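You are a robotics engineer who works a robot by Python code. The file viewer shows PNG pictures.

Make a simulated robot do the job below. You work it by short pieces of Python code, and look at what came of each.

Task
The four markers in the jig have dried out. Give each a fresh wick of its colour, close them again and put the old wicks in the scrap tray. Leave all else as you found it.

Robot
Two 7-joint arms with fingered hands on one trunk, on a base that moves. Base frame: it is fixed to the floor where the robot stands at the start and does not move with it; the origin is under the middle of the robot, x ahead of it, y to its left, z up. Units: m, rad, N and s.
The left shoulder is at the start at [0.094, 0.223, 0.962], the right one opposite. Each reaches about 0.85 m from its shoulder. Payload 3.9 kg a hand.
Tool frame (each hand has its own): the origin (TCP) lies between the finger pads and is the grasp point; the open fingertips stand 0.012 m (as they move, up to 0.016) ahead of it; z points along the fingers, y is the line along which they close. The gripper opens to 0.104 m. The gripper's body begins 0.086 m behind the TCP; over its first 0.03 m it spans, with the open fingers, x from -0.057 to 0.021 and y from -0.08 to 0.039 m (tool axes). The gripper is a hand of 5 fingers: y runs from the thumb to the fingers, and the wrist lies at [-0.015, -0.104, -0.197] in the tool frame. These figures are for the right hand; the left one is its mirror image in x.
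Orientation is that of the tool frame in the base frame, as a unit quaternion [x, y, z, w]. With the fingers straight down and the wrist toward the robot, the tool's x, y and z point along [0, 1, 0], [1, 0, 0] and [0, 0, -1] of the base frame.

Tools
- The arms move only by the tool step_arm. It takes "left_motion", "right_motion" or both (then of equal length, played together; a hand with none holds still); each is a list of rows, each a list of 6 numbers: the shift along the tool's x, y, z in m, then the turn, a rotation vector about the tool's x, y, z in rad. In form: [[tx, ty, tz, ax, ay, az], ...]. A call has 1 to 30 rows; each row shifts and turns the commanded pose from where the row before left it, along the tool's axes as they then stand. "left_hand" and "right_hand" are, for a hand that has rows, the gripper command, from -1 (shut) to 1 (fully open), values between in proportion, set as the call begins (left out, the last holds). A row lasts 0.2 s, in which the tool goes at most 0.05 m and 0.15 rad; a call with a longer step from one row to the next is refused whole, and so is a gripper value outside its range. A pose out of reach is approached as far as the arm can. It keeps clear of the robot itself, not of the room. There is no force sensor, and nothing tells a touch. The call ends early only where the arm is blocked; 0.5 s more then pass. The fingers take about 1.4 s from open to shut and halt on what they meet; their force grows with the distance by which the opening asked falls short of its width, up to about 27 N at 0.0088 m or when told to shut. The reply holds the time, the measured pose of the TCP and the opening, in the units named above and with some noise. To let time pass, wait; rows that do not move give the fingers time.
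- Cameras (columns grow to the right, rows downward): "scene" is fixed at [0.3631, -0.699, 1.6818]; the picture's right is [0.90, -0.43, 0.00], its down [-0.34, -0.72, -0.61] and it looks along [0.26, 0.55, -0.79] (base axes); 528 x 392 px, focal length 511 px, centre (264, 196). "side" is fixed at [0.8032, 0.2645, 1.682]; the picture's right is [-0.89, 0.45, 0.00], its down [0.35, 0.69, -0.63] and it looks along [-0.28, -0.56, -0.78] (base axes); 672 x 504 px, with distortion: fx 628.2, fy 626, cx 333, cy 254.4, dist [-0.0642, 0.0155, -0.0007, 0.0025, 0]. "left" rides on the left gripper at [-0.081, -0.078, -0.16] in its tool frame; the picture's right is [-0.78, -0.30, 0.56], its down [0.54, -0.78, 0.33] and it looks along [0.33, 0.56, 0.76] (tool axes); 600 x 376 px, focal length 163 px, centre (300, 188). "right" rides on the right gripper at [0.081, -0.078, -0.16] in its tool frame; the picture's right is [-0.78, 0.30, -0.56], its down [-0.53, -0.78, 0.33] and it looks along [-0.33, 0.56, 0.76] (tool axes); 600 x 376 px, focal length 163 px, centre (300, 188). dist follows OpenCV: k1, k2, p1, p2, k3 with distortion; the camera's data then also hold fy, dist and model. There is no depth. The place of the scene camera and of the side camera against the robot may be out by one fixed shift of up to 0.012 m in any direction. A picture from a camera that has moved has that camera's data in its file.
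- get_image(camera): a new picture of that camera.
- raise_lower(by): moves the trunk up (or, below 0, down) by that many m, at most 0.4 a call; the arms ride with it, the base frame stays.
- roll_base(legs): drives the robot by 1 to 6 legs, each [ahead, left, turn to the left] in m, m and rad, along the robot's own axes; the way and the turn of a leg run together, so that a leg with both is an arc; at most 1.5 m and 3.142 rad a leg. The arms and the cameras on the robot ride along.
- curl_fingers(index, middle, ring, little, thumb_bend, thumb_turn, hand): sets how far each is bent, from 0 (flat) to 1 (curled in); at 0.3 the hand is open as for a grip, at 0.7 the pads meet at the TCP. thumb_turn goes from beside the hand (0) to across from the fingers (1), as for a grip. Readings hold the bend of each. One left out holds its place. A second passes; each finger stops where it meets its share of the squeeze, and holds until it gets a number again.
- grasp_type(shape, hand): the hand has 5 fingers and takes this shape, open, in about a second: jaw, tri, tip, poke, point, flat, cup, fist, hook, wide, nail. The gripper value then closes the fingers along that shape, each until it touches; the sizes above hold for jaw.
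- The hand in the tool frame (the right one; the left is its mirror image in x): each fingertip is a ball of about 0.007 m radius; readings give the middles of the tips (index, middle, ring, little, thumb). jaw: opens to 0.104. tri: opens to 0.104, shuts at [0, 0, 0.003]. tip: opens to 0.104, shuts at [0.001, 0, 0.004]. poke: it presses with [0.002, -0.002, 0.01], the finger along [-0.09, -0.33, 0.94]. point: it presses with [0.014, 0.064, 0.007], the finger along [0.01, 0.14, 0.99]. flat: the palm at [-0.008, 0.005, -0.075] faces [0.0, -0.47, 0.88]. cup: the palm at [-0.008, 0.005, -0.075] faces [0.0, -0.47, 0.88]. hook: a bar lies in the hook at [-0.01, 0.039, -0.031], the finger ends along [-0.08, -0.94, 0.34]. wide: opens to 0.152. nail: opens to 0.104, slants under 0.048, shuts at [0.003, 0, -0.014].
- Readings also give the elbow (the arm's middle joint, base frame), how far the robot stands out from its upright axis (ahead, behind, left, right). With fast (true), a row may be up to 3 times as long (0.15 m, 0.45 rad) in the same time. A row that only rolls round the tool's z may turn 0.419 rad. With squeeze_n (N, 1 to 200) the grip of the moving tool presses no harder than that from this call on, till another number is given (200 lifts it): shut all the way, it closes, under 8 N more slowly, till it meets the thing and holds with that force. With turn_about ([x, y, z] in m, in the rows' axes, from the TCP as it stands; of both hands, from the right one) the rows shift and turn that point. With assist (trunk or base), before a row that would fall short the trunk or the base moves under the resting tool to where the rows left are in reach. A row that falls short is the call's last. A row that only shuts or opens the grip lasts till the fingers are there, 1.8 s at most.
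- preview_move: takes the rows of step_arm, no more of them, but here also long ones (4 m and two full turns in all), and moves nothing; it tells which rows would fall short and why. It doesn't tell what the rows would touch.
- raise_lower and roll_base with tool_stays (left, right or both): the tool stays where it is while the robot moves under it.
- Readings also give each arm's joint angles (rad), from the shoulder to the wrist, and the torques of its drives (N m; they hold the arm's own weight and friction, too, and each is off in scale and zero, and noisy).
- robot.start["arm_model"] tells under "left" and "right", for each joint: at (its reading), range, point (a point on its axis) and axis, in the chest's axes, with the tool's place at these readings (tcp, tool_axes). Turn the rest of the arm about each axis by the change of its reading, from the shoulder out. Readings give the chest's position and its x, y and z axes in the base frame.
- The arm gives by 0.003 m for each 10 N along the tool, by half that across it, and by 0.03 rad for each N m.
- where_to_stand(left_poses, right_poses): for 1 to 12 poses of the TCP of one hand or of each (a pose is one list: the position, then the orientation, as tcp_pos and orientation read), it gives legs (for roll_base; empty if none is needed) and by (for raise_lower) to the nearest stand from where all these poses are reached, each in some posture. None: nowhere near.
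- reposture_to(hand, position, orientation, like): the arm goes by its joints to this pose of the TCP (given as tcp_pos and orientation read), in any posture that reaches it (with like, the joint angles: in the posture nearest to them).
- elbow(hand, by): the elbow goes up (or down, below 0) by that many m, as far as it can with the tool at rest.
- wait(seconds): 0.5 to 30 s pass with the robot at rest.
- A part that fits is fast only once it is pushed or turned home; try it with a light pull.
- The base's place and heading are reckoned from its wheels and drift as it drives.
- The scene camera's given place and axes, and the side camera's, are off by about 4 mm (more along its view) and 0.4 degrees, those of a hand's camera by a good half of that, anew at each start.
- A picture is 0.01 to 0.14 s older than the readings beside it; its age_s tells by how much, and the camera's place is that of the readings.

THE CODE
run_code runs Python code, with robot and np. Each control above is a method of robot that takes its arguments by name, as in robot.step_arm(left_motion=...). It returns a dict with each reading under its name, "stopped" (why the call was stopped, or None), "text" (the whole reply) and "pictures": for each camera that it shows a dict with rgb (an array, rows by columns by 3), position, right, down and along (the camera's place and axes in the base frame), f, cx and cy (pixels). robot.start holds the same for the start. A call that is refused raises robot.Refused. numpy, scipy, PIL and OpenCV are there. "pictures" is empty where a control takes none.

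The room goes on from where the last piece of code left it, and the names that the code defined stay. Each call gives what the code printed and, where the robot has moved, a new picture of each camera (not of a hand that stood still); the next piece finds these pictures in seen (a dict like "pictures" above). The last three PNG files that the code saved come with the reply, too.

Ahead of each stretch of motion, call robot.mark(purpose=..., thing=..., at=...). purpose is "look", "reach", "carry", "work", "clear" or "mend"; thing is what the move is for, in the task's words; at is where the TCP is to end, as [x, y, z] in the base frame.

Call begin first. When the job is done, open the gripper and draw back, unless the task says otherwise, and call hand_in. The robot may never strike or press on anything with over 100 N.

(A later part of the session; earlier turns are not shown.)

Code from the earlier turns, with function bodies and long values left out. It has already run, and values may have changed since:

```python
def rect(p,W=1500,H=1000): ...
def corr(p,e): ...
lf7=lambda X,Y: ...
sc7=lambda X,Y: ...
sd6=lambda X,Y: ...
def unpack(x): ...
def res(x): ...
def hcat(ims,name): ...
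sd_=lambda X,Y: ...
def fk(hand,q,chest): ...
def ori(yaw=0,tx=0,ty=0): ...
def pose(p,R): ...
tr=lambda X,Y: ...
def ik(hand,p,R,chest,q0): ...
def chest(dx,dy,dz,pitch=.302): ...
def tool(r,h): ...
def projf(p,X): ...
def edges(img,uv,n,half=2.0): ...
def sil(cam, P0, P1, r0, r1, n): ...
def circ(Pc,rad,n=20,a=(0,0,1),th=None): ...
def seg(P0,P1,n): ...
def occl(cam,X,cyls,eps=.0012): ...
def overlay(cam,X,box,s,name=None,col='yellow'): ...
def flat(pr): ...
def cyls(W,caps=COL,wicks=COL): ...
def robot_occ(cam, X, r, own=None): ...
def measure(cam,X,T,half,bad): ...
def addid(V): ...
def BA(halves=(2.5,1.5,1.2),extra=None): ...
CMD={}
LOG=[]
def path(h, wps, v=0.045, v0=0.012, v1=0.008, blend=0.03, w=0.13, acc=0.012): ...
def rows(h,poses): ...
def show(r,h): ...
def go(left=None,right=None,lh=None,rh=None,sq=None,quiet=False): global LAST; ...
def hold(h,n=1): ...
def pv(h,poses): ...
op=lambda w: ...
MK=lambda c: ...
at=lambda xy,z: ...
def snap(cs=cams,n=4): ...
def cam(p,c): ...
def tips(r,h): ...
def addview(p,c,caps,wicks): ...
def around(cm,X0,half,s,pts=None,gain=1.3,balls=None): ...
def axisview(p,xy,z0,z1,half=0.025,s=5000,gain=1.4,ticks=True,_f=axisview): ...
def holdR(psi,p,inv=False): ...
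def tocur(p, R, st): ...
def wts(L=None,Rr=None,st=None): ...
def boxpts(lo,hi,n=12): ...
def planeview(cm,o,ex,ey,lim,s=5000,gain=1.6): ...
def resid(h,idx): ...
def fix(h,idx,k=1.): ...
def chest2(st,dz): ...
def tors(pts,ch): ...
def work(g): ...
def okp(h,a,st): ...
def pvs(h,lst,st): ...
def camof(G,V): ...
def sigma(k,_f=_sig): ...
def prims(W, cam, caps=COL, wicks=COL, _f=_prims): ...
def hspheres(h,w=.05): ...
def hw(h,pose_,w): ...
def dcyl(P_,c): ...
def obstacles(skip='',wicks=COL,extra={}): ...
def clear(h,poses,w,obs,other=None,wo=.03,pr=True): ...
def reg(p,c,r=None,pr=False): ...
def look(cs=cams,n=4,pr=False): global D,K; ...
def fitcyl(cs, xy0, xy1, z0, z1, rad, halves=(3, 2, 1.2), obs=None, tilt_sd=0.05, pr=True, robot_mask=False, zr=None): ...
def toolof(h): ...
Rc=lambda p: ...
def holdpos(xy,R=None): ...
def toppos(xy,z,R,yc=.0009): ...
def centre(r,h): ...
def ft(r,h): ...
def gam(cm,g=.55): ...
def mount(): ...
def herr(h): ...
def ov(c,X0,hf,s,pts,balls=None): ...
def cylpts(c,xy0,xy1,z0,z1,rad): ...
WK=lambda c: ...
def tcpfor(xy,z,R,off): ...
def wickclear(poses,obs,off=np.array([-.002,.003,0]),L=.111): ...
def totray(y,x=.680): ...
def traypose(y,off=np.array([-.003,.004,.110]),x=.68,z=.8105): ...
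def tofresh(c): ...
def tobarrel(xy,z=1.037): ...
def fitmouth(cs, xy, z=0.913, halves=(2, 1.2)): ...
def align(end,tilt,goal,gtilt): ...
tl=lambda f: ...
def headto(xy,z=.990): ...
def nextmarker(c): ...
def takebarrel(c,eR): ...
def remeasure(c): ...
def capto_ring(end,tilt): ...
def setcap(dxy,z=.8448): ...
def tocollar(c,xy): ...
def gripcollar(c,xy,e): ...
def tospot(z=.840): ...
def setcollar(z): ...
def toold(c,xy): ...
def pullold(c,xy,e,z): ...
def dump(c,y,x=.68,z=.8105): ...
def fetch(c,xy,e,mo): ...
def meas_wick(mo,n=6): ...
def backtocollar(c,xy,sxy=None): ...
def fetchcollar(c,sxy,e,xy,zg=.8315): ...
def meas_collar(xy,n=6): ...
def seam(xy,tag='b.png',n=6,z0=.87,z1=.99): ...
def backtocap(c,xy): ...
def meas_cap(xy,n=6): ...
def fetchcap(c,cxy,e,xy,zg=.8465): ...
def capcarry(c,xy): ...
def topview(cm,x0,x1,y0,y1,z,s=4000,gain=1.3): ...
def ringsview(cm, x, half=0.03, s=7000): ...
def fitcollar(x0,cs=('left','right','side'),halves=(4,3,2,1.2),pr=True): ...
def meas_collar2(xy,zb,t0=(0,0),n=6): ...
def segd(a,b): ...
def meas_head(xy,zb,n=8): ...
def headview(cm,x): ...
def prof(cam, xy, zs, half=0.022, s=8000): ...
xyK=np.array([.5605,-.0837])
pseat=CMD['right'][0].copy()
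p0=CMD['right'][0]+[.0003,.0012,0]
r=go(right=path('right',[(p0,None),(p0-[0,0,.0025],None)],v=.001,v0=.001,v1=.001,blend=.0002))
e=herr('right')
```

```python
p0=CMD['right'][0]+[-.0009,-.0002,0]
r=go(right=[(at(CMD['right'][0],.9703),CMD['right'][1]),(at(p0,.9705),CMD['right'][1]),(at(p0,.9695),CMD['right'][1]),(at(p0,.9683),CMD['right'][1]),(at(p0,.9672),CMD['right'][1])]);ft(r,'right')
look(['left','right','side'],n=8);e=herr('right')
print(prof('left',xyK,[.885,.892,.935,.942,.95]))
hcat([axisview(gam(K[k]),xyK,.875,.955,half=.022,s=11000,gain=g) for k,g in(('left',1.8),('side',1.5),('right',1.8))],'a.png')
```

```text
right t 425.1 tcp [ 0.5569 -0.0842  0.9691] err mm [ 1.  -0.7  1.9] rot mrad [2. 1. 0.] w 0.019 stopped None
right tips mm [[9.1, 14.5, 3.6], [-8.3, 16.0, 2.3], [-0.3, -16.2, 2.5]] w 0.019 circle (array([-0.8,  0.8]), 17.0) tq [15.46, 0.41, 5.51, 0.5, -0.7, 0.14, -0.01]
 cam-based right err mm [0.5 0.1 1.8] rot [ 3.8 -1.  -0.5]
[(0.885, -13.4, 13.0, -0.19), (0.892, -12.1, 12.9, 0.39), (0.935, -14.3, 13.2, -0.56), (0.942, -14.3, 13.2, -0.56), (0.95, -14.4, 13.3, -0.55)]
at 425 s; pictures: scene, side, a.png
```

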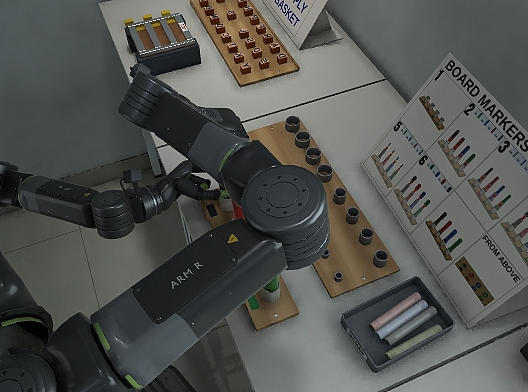

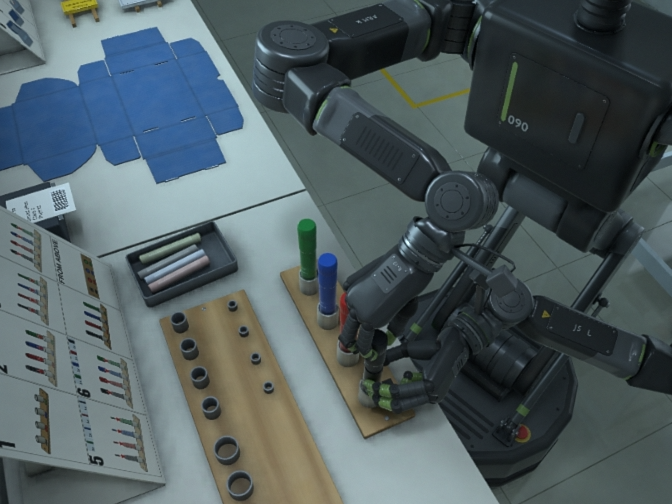

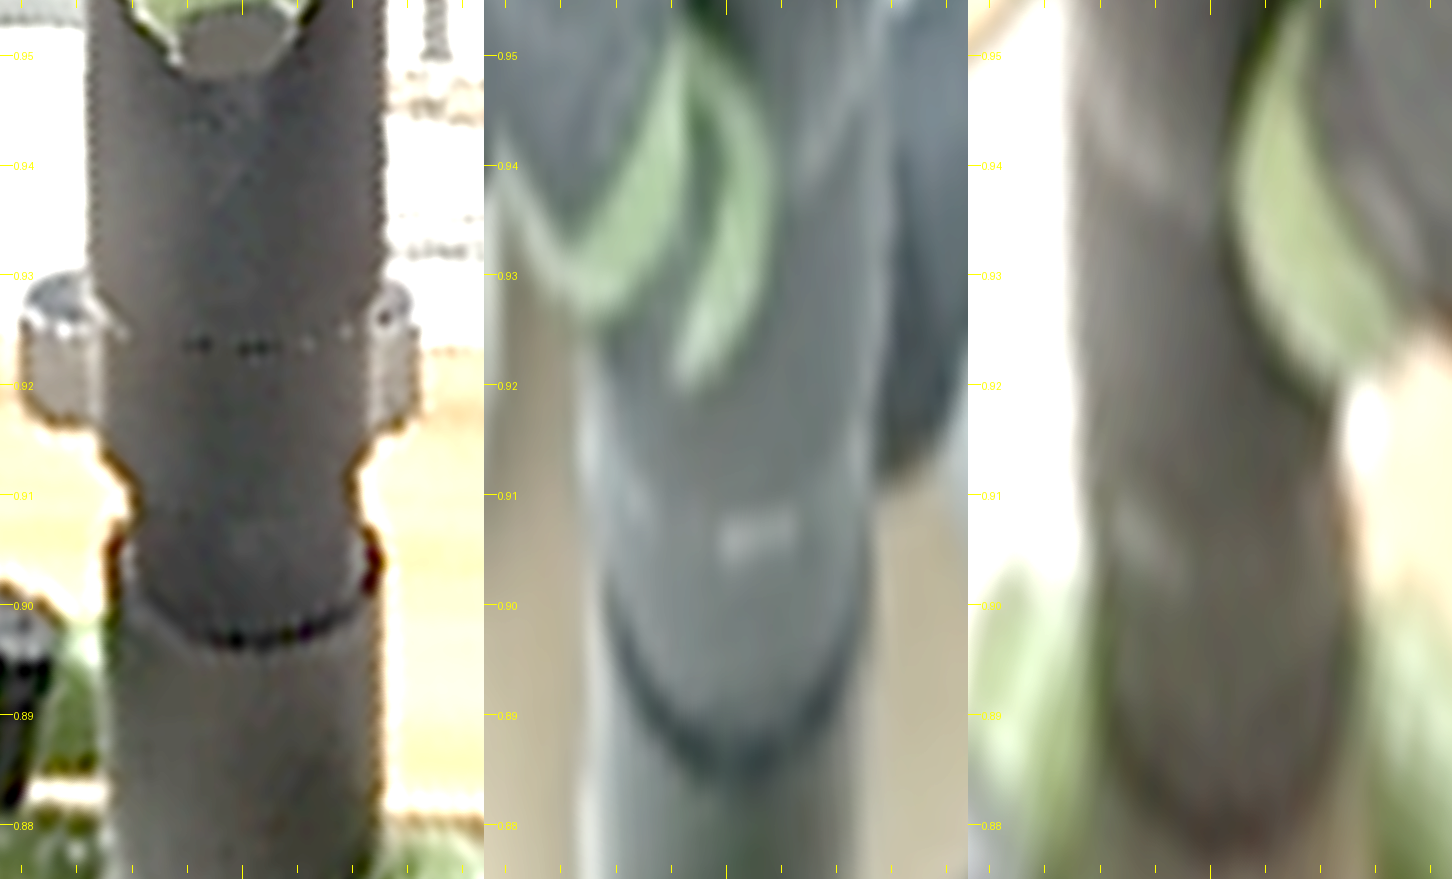

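```python
p0=CMD['right'][0]+[0,-.0007,0]
r=go(right=[(p0,CMD['right'][1]),(p0-[0,0,.0008],CMD['right'][1]),(p0-[0,0,.0018],CMD['right'][1])]);ft(r,'right')
look(['left','right','side'],n=8);e=herr('right')
print(prof('left',xyK,[.885,.892,.935,.942,.95]))
hcat([axisview(gam(K[k]),xyK,.875,.955,half=.022,s=11000,gain=g) for k,g in(('left',1.8),('side',1.5),('right',1.8))],'a.png')
```

```text
right t 426.3 tcp [ 0.5568 -0.0847  0.9673] err mm [ 0.9 -0.5  1.9] rot mrad [2. 1. 0.] w 0.018 stopped None
right tips mm [[8.0, 14.8, 2.9], [-8.6, 15.7, 3.5], [-0.4, -17.7, 3.7]] w 0.018 circle (array([-1.1, -0.2]), 17.5) tq [16.54, 0.75, 6.04, 0.26, -1.17, 0.13, 0.01]
 cam-based right err mm [1.6 0.4 0.8] rot [ 3.2  3.3 -0.1]
[(0.885, -12.7, 12.8, 0.07), (0.892, -12.2, 12.7, 0.25), (0.935, -13.7, 13.8, 0.07), (0.942, -13.8, 13.7, -0.05), (0.95, -13.8, 13.8, 0.0)]
at 426 s; pictures: scene, side, a.png
```

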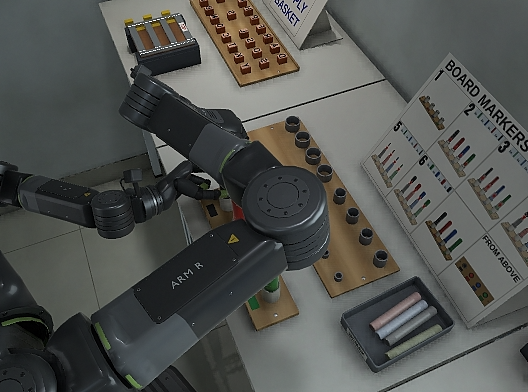

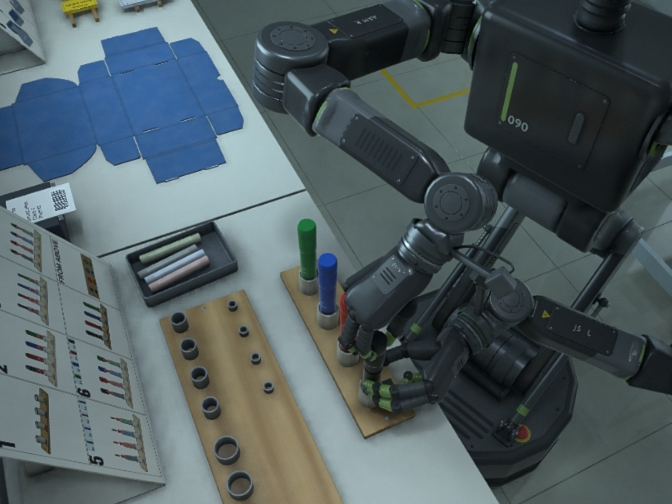

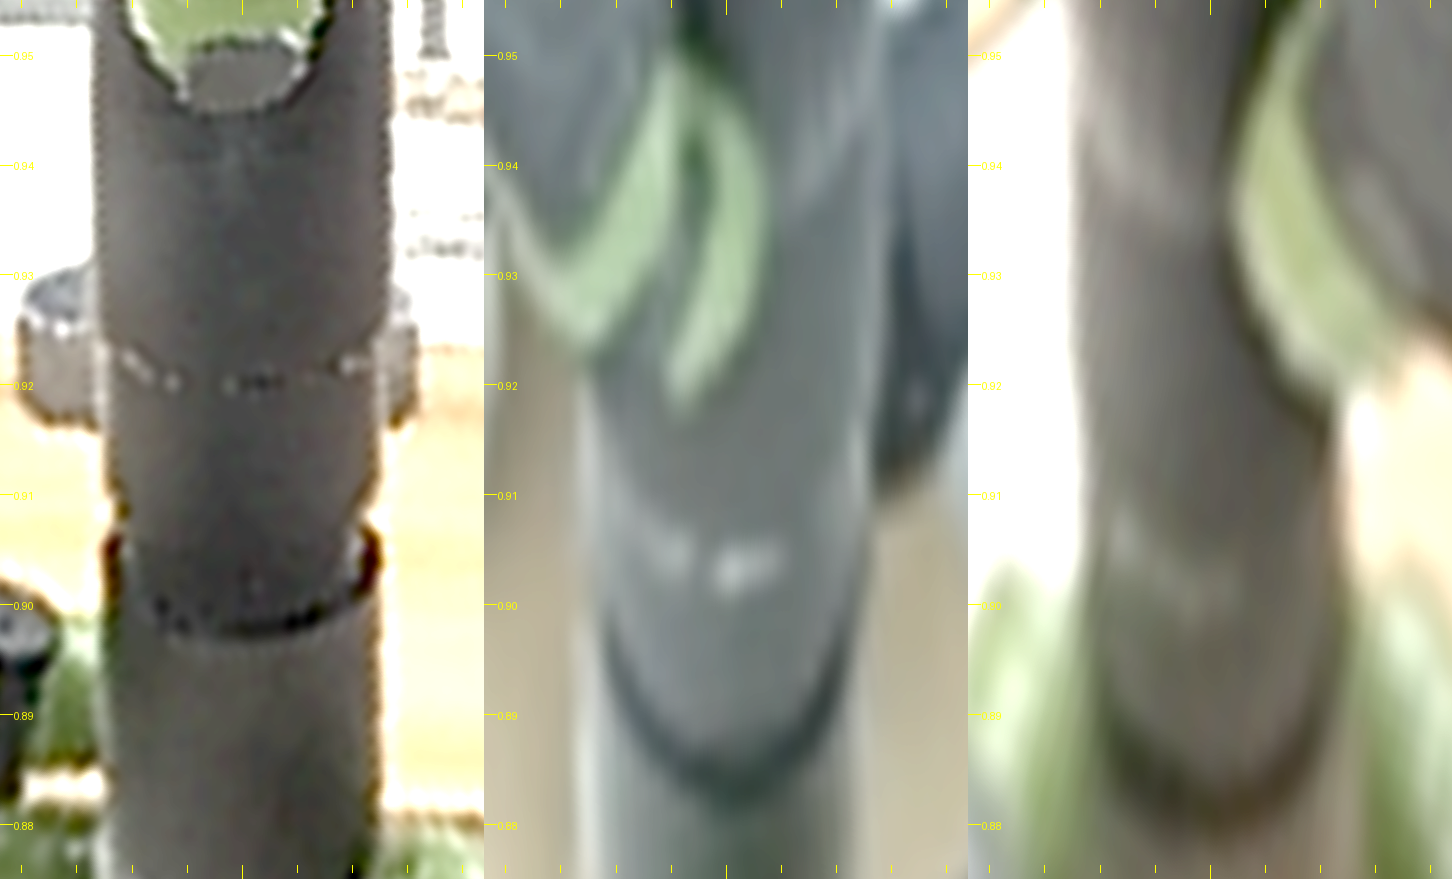

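```python
print(CMD)
print(seam(xyK))
```

```text
{'left': [array([ 0.5581, -0.0862,  0.8769]), array([[-0.2285,  0.4695,  0.8529],
       [ 0.1215,  0.8829, -0.4535],
       [-0.9659,  0.    , -0.2588]])], 'right': [array([ 0.5559, -0.0842,  0.9654]), array([[-0.0694,  0.9966,  0.0439],
       [ 0.9975,  0.0689,  0.015 ],
       [ 0.0119,  0.0449, -0.9989]])]}
 cam-based right err mm [1.6 0.4 0.8] rot [ 3.2  3.4 -0. ]
[0.0016 0.0004 0.0008]
at 426 s; pictures: b.png
```

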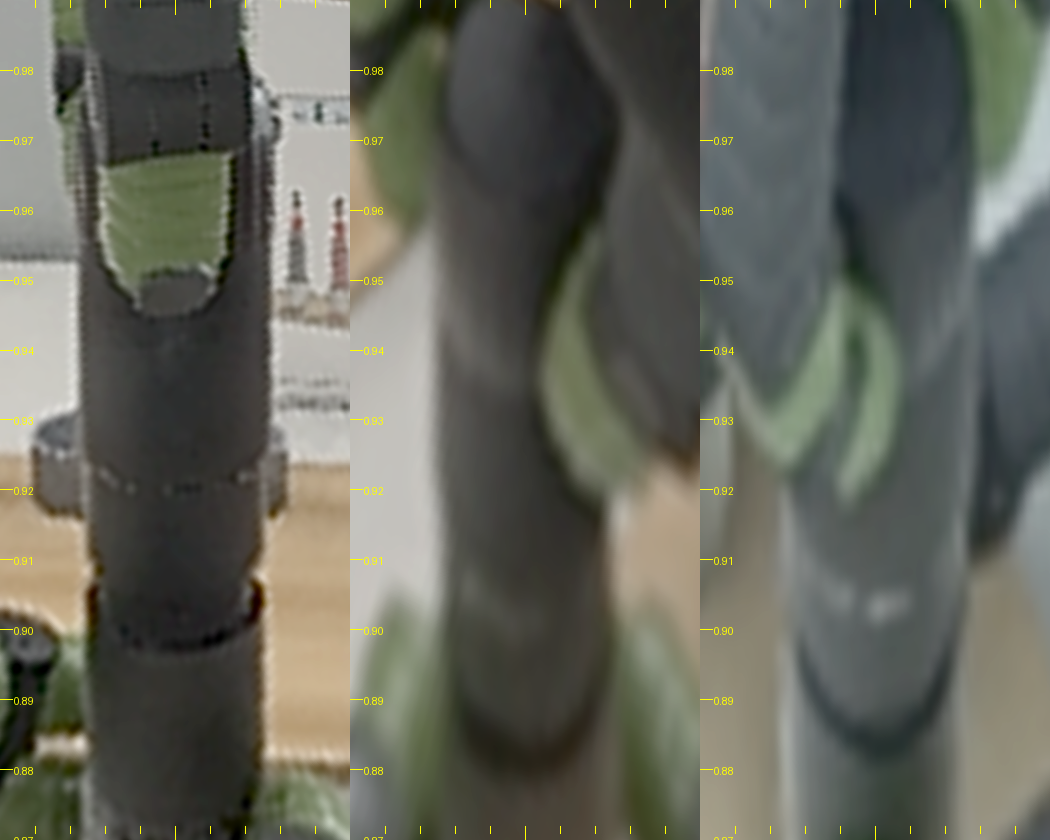

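```python
p0=CMD['right'][0].copy();R0=CMD['right'][1].copy()
print(prof('left',xyK,[.885,.892,.935,.942,.95]))
tgt=p0+[0,0,-.0062]
robot.mark(purpose='mend',thing='black marker collar and cap: press home',at=[float(x) for x in tgt])
go(right=[(p0+[0,0,-.003],R0),(p0+[0,0,-.005],R0),(tgt,R0)])
print(seam(xyK))
print(prof('left',xyK,[.885,.892,.935,.942,.95]))
```

```text
[(0.885, -14.1, 12.8, -0.62), (0.892, -12.2, 12.8, 0.3), (0.935, -13.7, 13.9, 0.11), (0.942, -13.8, 13.7, -0.04), (0.95, -13.7, 13.8, 0.05)]
right t 427.3 tcp [ 0.5568 -0.0845  0.9601] err mm [ 0.9 -0.3  0.9] rot mrad [ 4. -1.  0.] w 0.0183 stopped None
 cam-based right err mm [ 1.  -0.4  0.4] rot [4.4 1.  0.9]
[ 0.001  -0.0004  0.0004]
[(0.885, -13.8, 12.3, -0.73), (0.892, -12.5, 12.3, -0.08), (0.935, -13.9, 13.5, -0.24), (0.942, -13.9, 13.7, -0.13), (0.95, -10.6, 13.9, 1.67)]
at 427 s; pictures: scene, right, side, b.png
```

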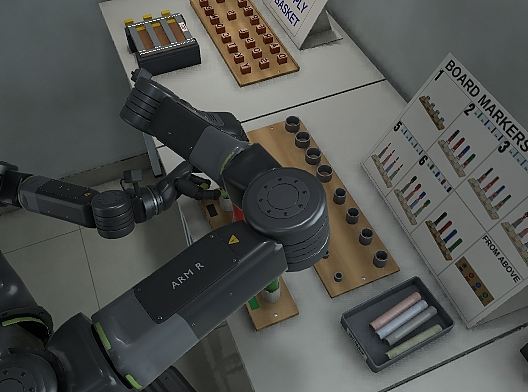

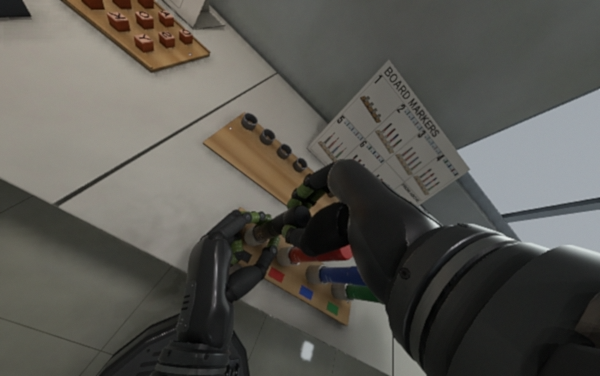

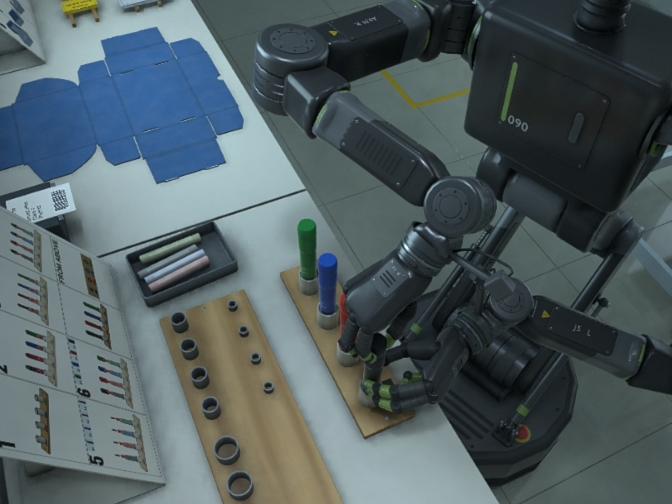

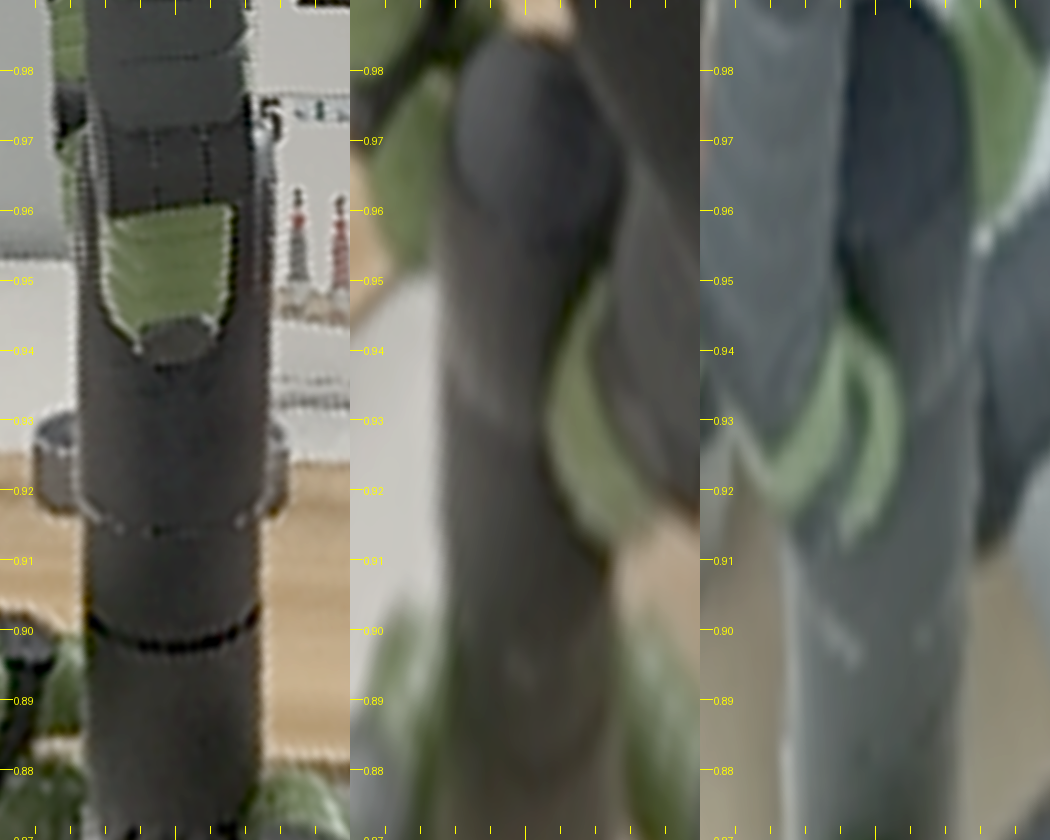

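```python
p1=CMD['right'][0].copy()
ps=[(p1+np.array([-.0006,-.0004,-.0072])*f,R0) for f in(.3,.6,.85,1)]
robot.mark(purpose='mend',thing='black marker collar and cap: press home',at=[float(x) for x in ps[-1][0]])
go(right=ps)
print(seam(xyK))
print(prof('left',xyK,[.885,.892,.925,.935,.942]))
```

```text
right t 428.5 tcp [ 0.5576 -0.0832  0.9592] err mm [2.3 1.4 7.2] rot mrad [ 4. -6.  0.] w 0.0198 stopped None
 cam-based right err mm [1.6 0.6 5.4] rot [ 6.9 -5.1 -1.3]
[0.0016 0.0006 0.0054]
[(0.885, -13.5, 12.6, -0.49), (0.892, -12.4, 12.4, 0.01), (0.925, -13.4, 16.6, 1.57), (0.935, -13.8, 13.5, -0.19), (0.942, -14.0, 13.4, -0.3)]
at 429 s; pictures: scene, side, b.png
```

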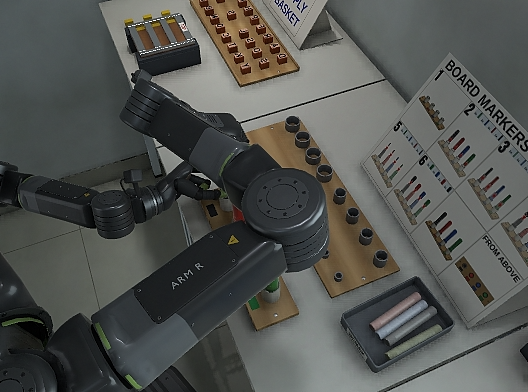

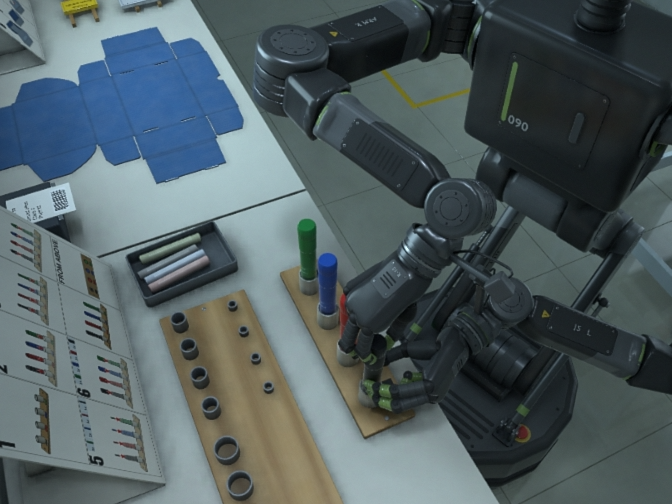

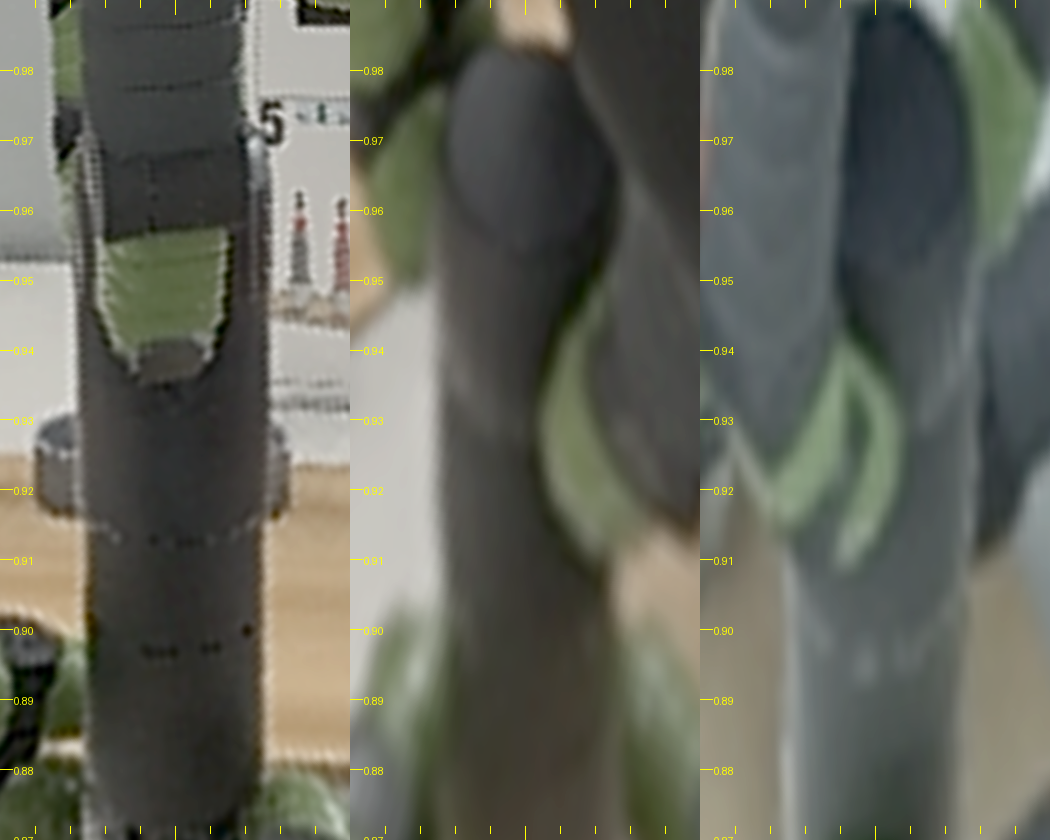

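```python
p2=CMD['right'][0].copy()
ps=[(p2+np.array([-.0002,-.0001,-.0027])*f,R0) for f in(.55,1)]
go(right=ps)
print(seam(xyK))
print(prof('left',xyK,[.885,.892,.905,.935,.942]))
```

```text
right t 429.4 tcp [ 0.5573 -0.0833  0.9587] err mm [2.2 1.4 9.4] rot mrad [ 8. -8.  0.] w 0.0187 stopped None
 cam-based right err mm [1.5 1.  8. ] rot [ 8.8 -6.9 -1.3]
[0.0015 0.001  0.008 ]
[(0.885, -12.3, 12.7, 0.2), (0.892, -12.3, 12.6, 0.15), (0.905, -12.7, 12.6, -0.04), (0.935, -13.8, 13.7, -0.04), (0.942, -13.9, 13.7, -0.12)]
at 429 s; pictures: scene, side, b.png
```

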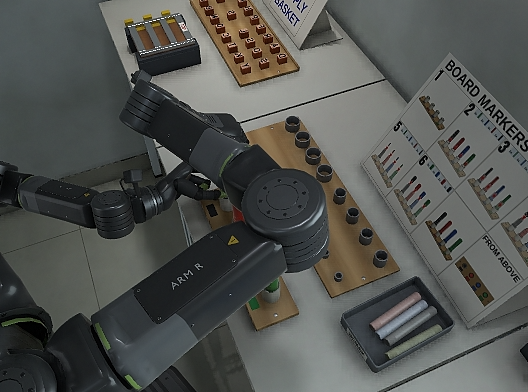

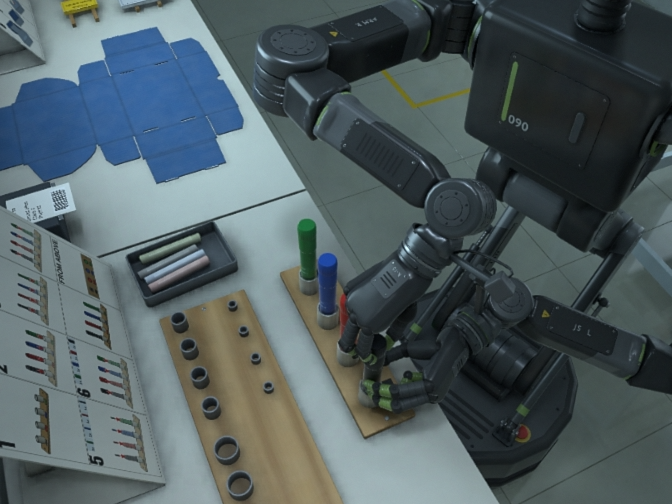

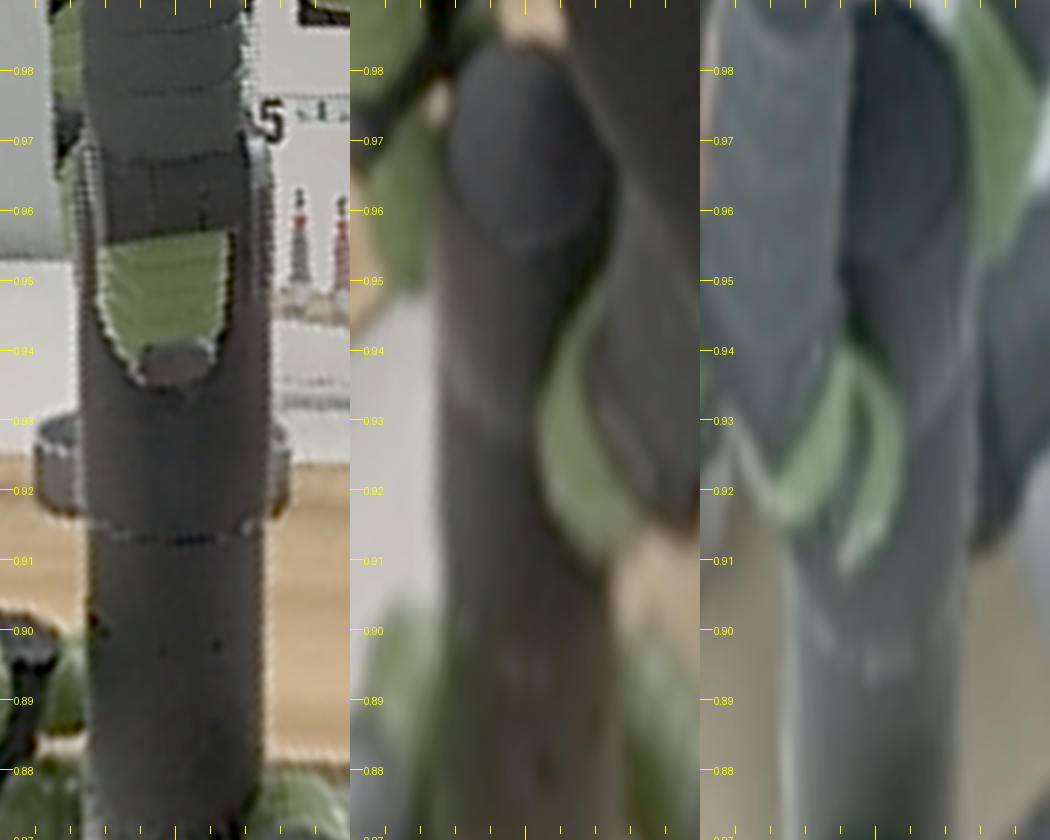

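```python
p3=CMD['right'][0].copy()
go(right=[(p3+np.array([-.0001,-.0001,-.0016]),R0)])
print(seam(xyK,n=10,z0=.88,z1=.96))
print(prof('left',xyK,[.885,.892,.905,.935,.942]))
```

```text
right t 429.7 tcp [ 0.5569 -0.0843  0.9567] err mm [1.9 0.5 9. ] rot mrad [ 7. -9.  0.] w 0.0191 stopped None
 cam-based right err mm [1.6 1.1 9.5] rot [ 9.1 -7.4 -1.1]
[0.0016 0.0011 0.0095]
[(0.885, -12.3, 12.7, 0.19), (0.892, -12.1, 12.7, 0.27), (0.905, -12.7, 12.7, 0.0), (0.935, -13.7, 13.7, 0.01), (0.942, -13.9, 13.7, -0.11)]
at 430 s; pictures: scene, side, b.png
```

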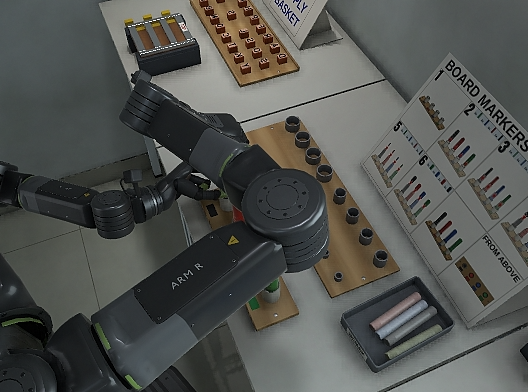

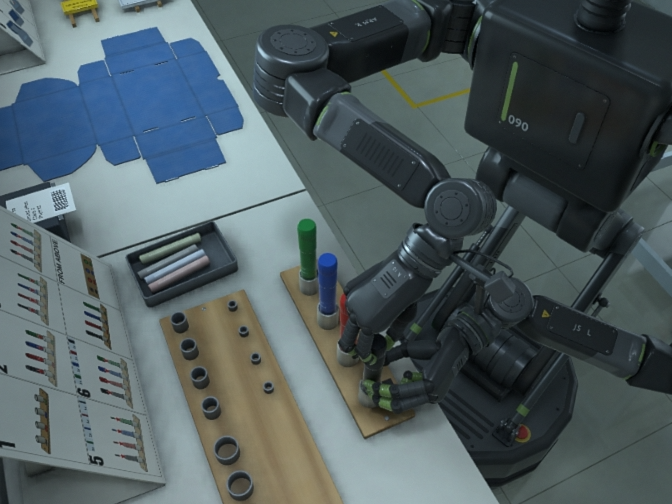

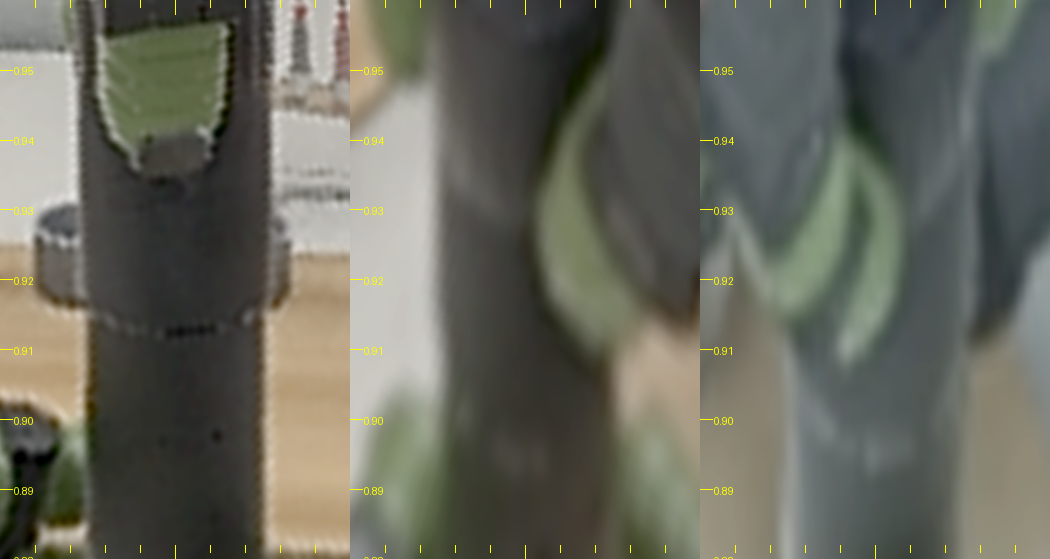

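```python
p4=CMD['right'][0].copy();pz=np.array([.5556,-.0843,.9568])
robot.mark(purpose='work',thing='black marker cap: ease off and check that it holds',at=[float(x) for x in pz])
go(right=[(p4+(pz-p4)*f,R0) for f in(.3,.6,.85,1)])
print(seam(xyK,n=10,z0=.88,z1=.96))
print(prof('left',xyK,[.885,.892,.905,.935,.942]))
```

```text
right t 431.0 tcp [ 0.5572 -0.0847  0.9585] err mm [ 1.6 -0.4  1.7] rot mrad [2. 1. 0.] w 0.0181 stopped None
 cam-based right err mm [1.  0.7 1.4] rot [ 2.5  0.6 -1. ]
[0.001  0.0007 0.0014]
[(0.885, -12.5, 12.6, 0.02), (0.892, -12.4, 12.7, 0.13), (0.905, -12.9, 12.7, -0.13), (0.935, -13.9, 13.5, -0.18), (0.942, -14.1, 13.5, -0.26)]
at 431 s; pictures: scene, side, b.png
```

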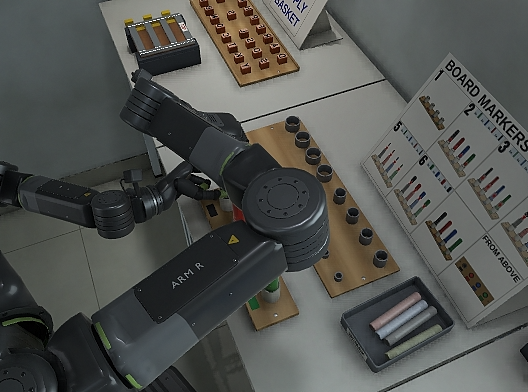

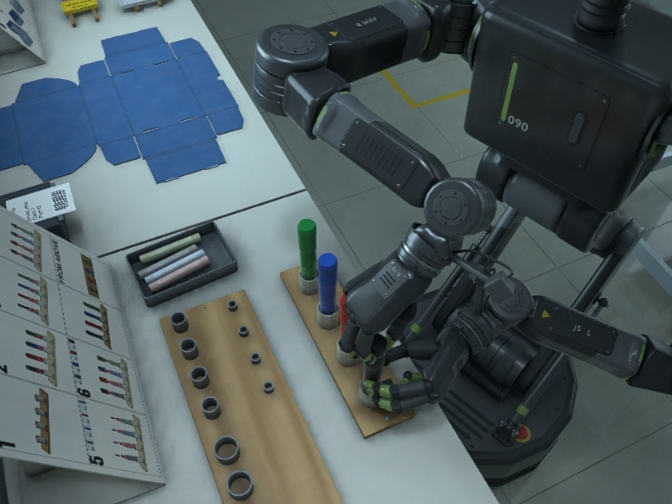

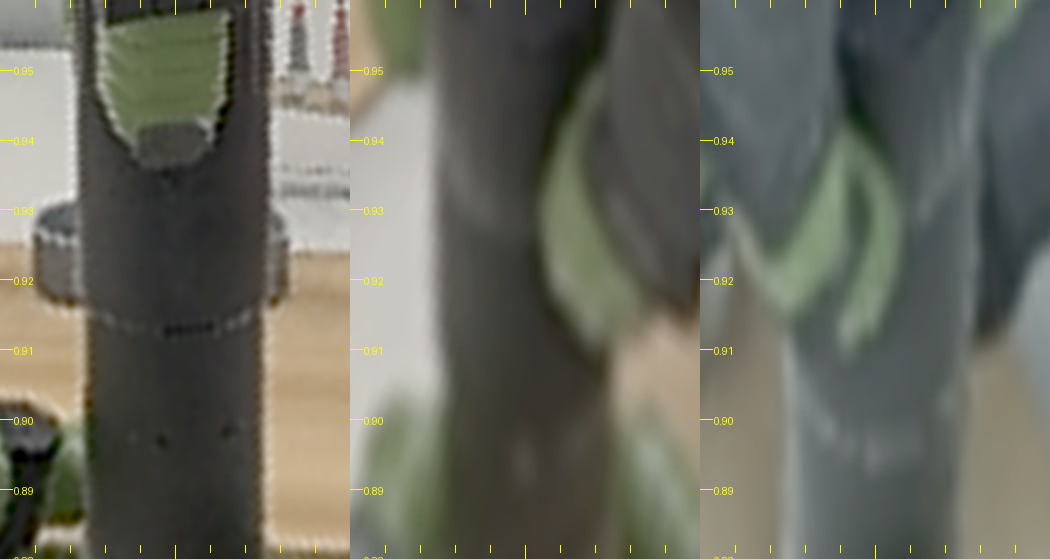

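```python
p5=CMD['right'][0].copy();pz=p5+np.array([.0002,0,.0024])
robot.mark(purpose='work',thing='black marker cap: light pull to check the fit',at=[float(x) for x in pz])
go(right=[(p5+(pz-p5)*f,R0) for f in(.5,1)])
print(seam(xyK,n=10,z0=.88,z1=.96));herr('left')
print(prof('left',xyK,[.885,.892,.905,.935,.942]))
```

```text
right t 431.7 tcp [ 0.5569 -0.0842  0.9611] err mm [1.1 0.1 1.9] rot mrad [2. 4. 0.] w 0.0186 stopped None
 cam-based right err mm [1.2 0.8 1.1] rot [ 5.   1.8 -1.8]
[0.0012 0.0008 0.0011]
 cam-based left err mm [1.5 1.5 0.6] rot [-1.6 -3.  -1.6]
[(0.885, -13.8, 12.6, -0.62), (0.892, -12.5, 12.3, -0.11), (0.905, -13.0, 12.3, -0.35), (0.935, -13.9, 13.5, -0.19), (0.942, -13.7, 13.7, -0.01)]
at 432 s; pictures: scene, side, b.png
```

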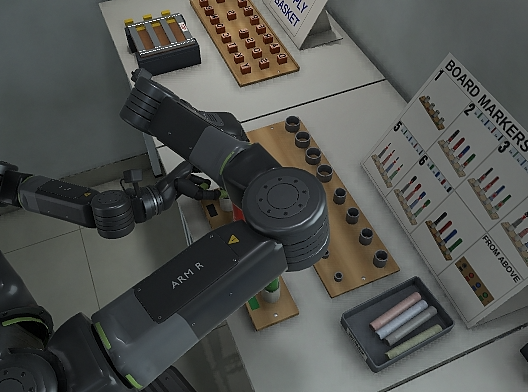

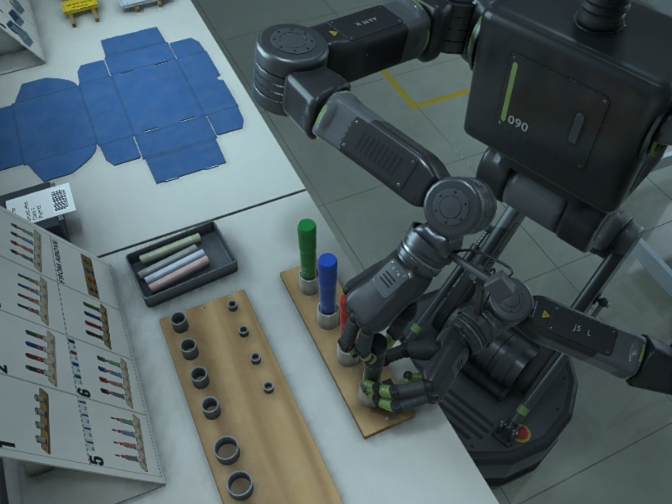

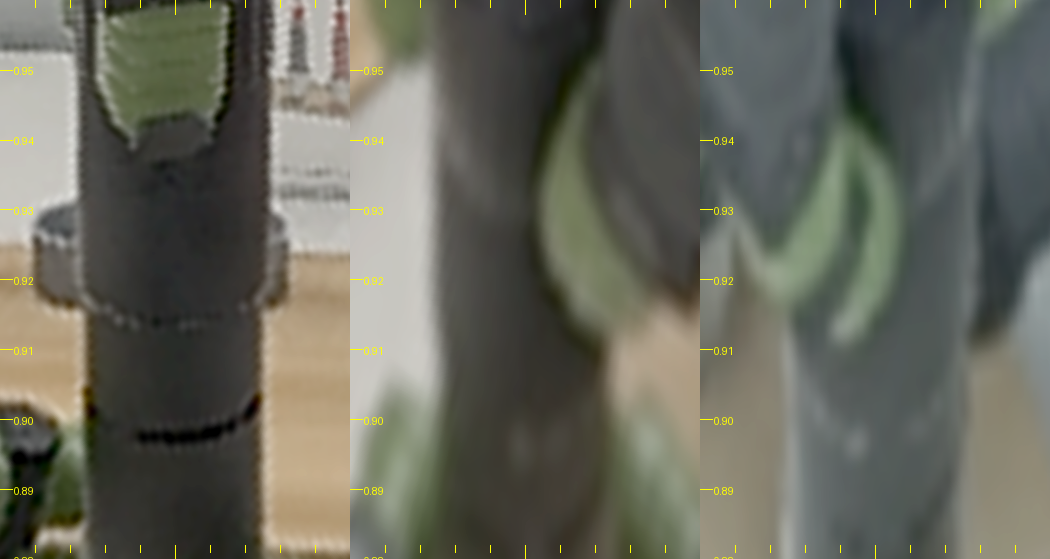

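```python
print(len(LOG))
k0=list(LOG[0][1].keys());print(k0)
def getr(r,h):
    return r[h] if h in r else None
```

```text
236
['stopped', 'text', 't', 'left_tcp_pos', 'left_orientation', 'left_width', 'left_shape', 'left_bend', 'left_fingertips', 'left_joint angles', 'left_joint torques', 'left_elbow', 'right_tcp_pos', 'right_orientation', 'right_width', 'right_shape', 'right_bend', 'right_fingertips', 'right_joint angles', 'right_joint torques', 'right_elbow', 'trunk travel left (down, up)', 'robot x, y, heading', 'stands out', 'chest position', 'chest axes', 'pictures']
at 432 s; pictures: none, as the robot has not moved
```

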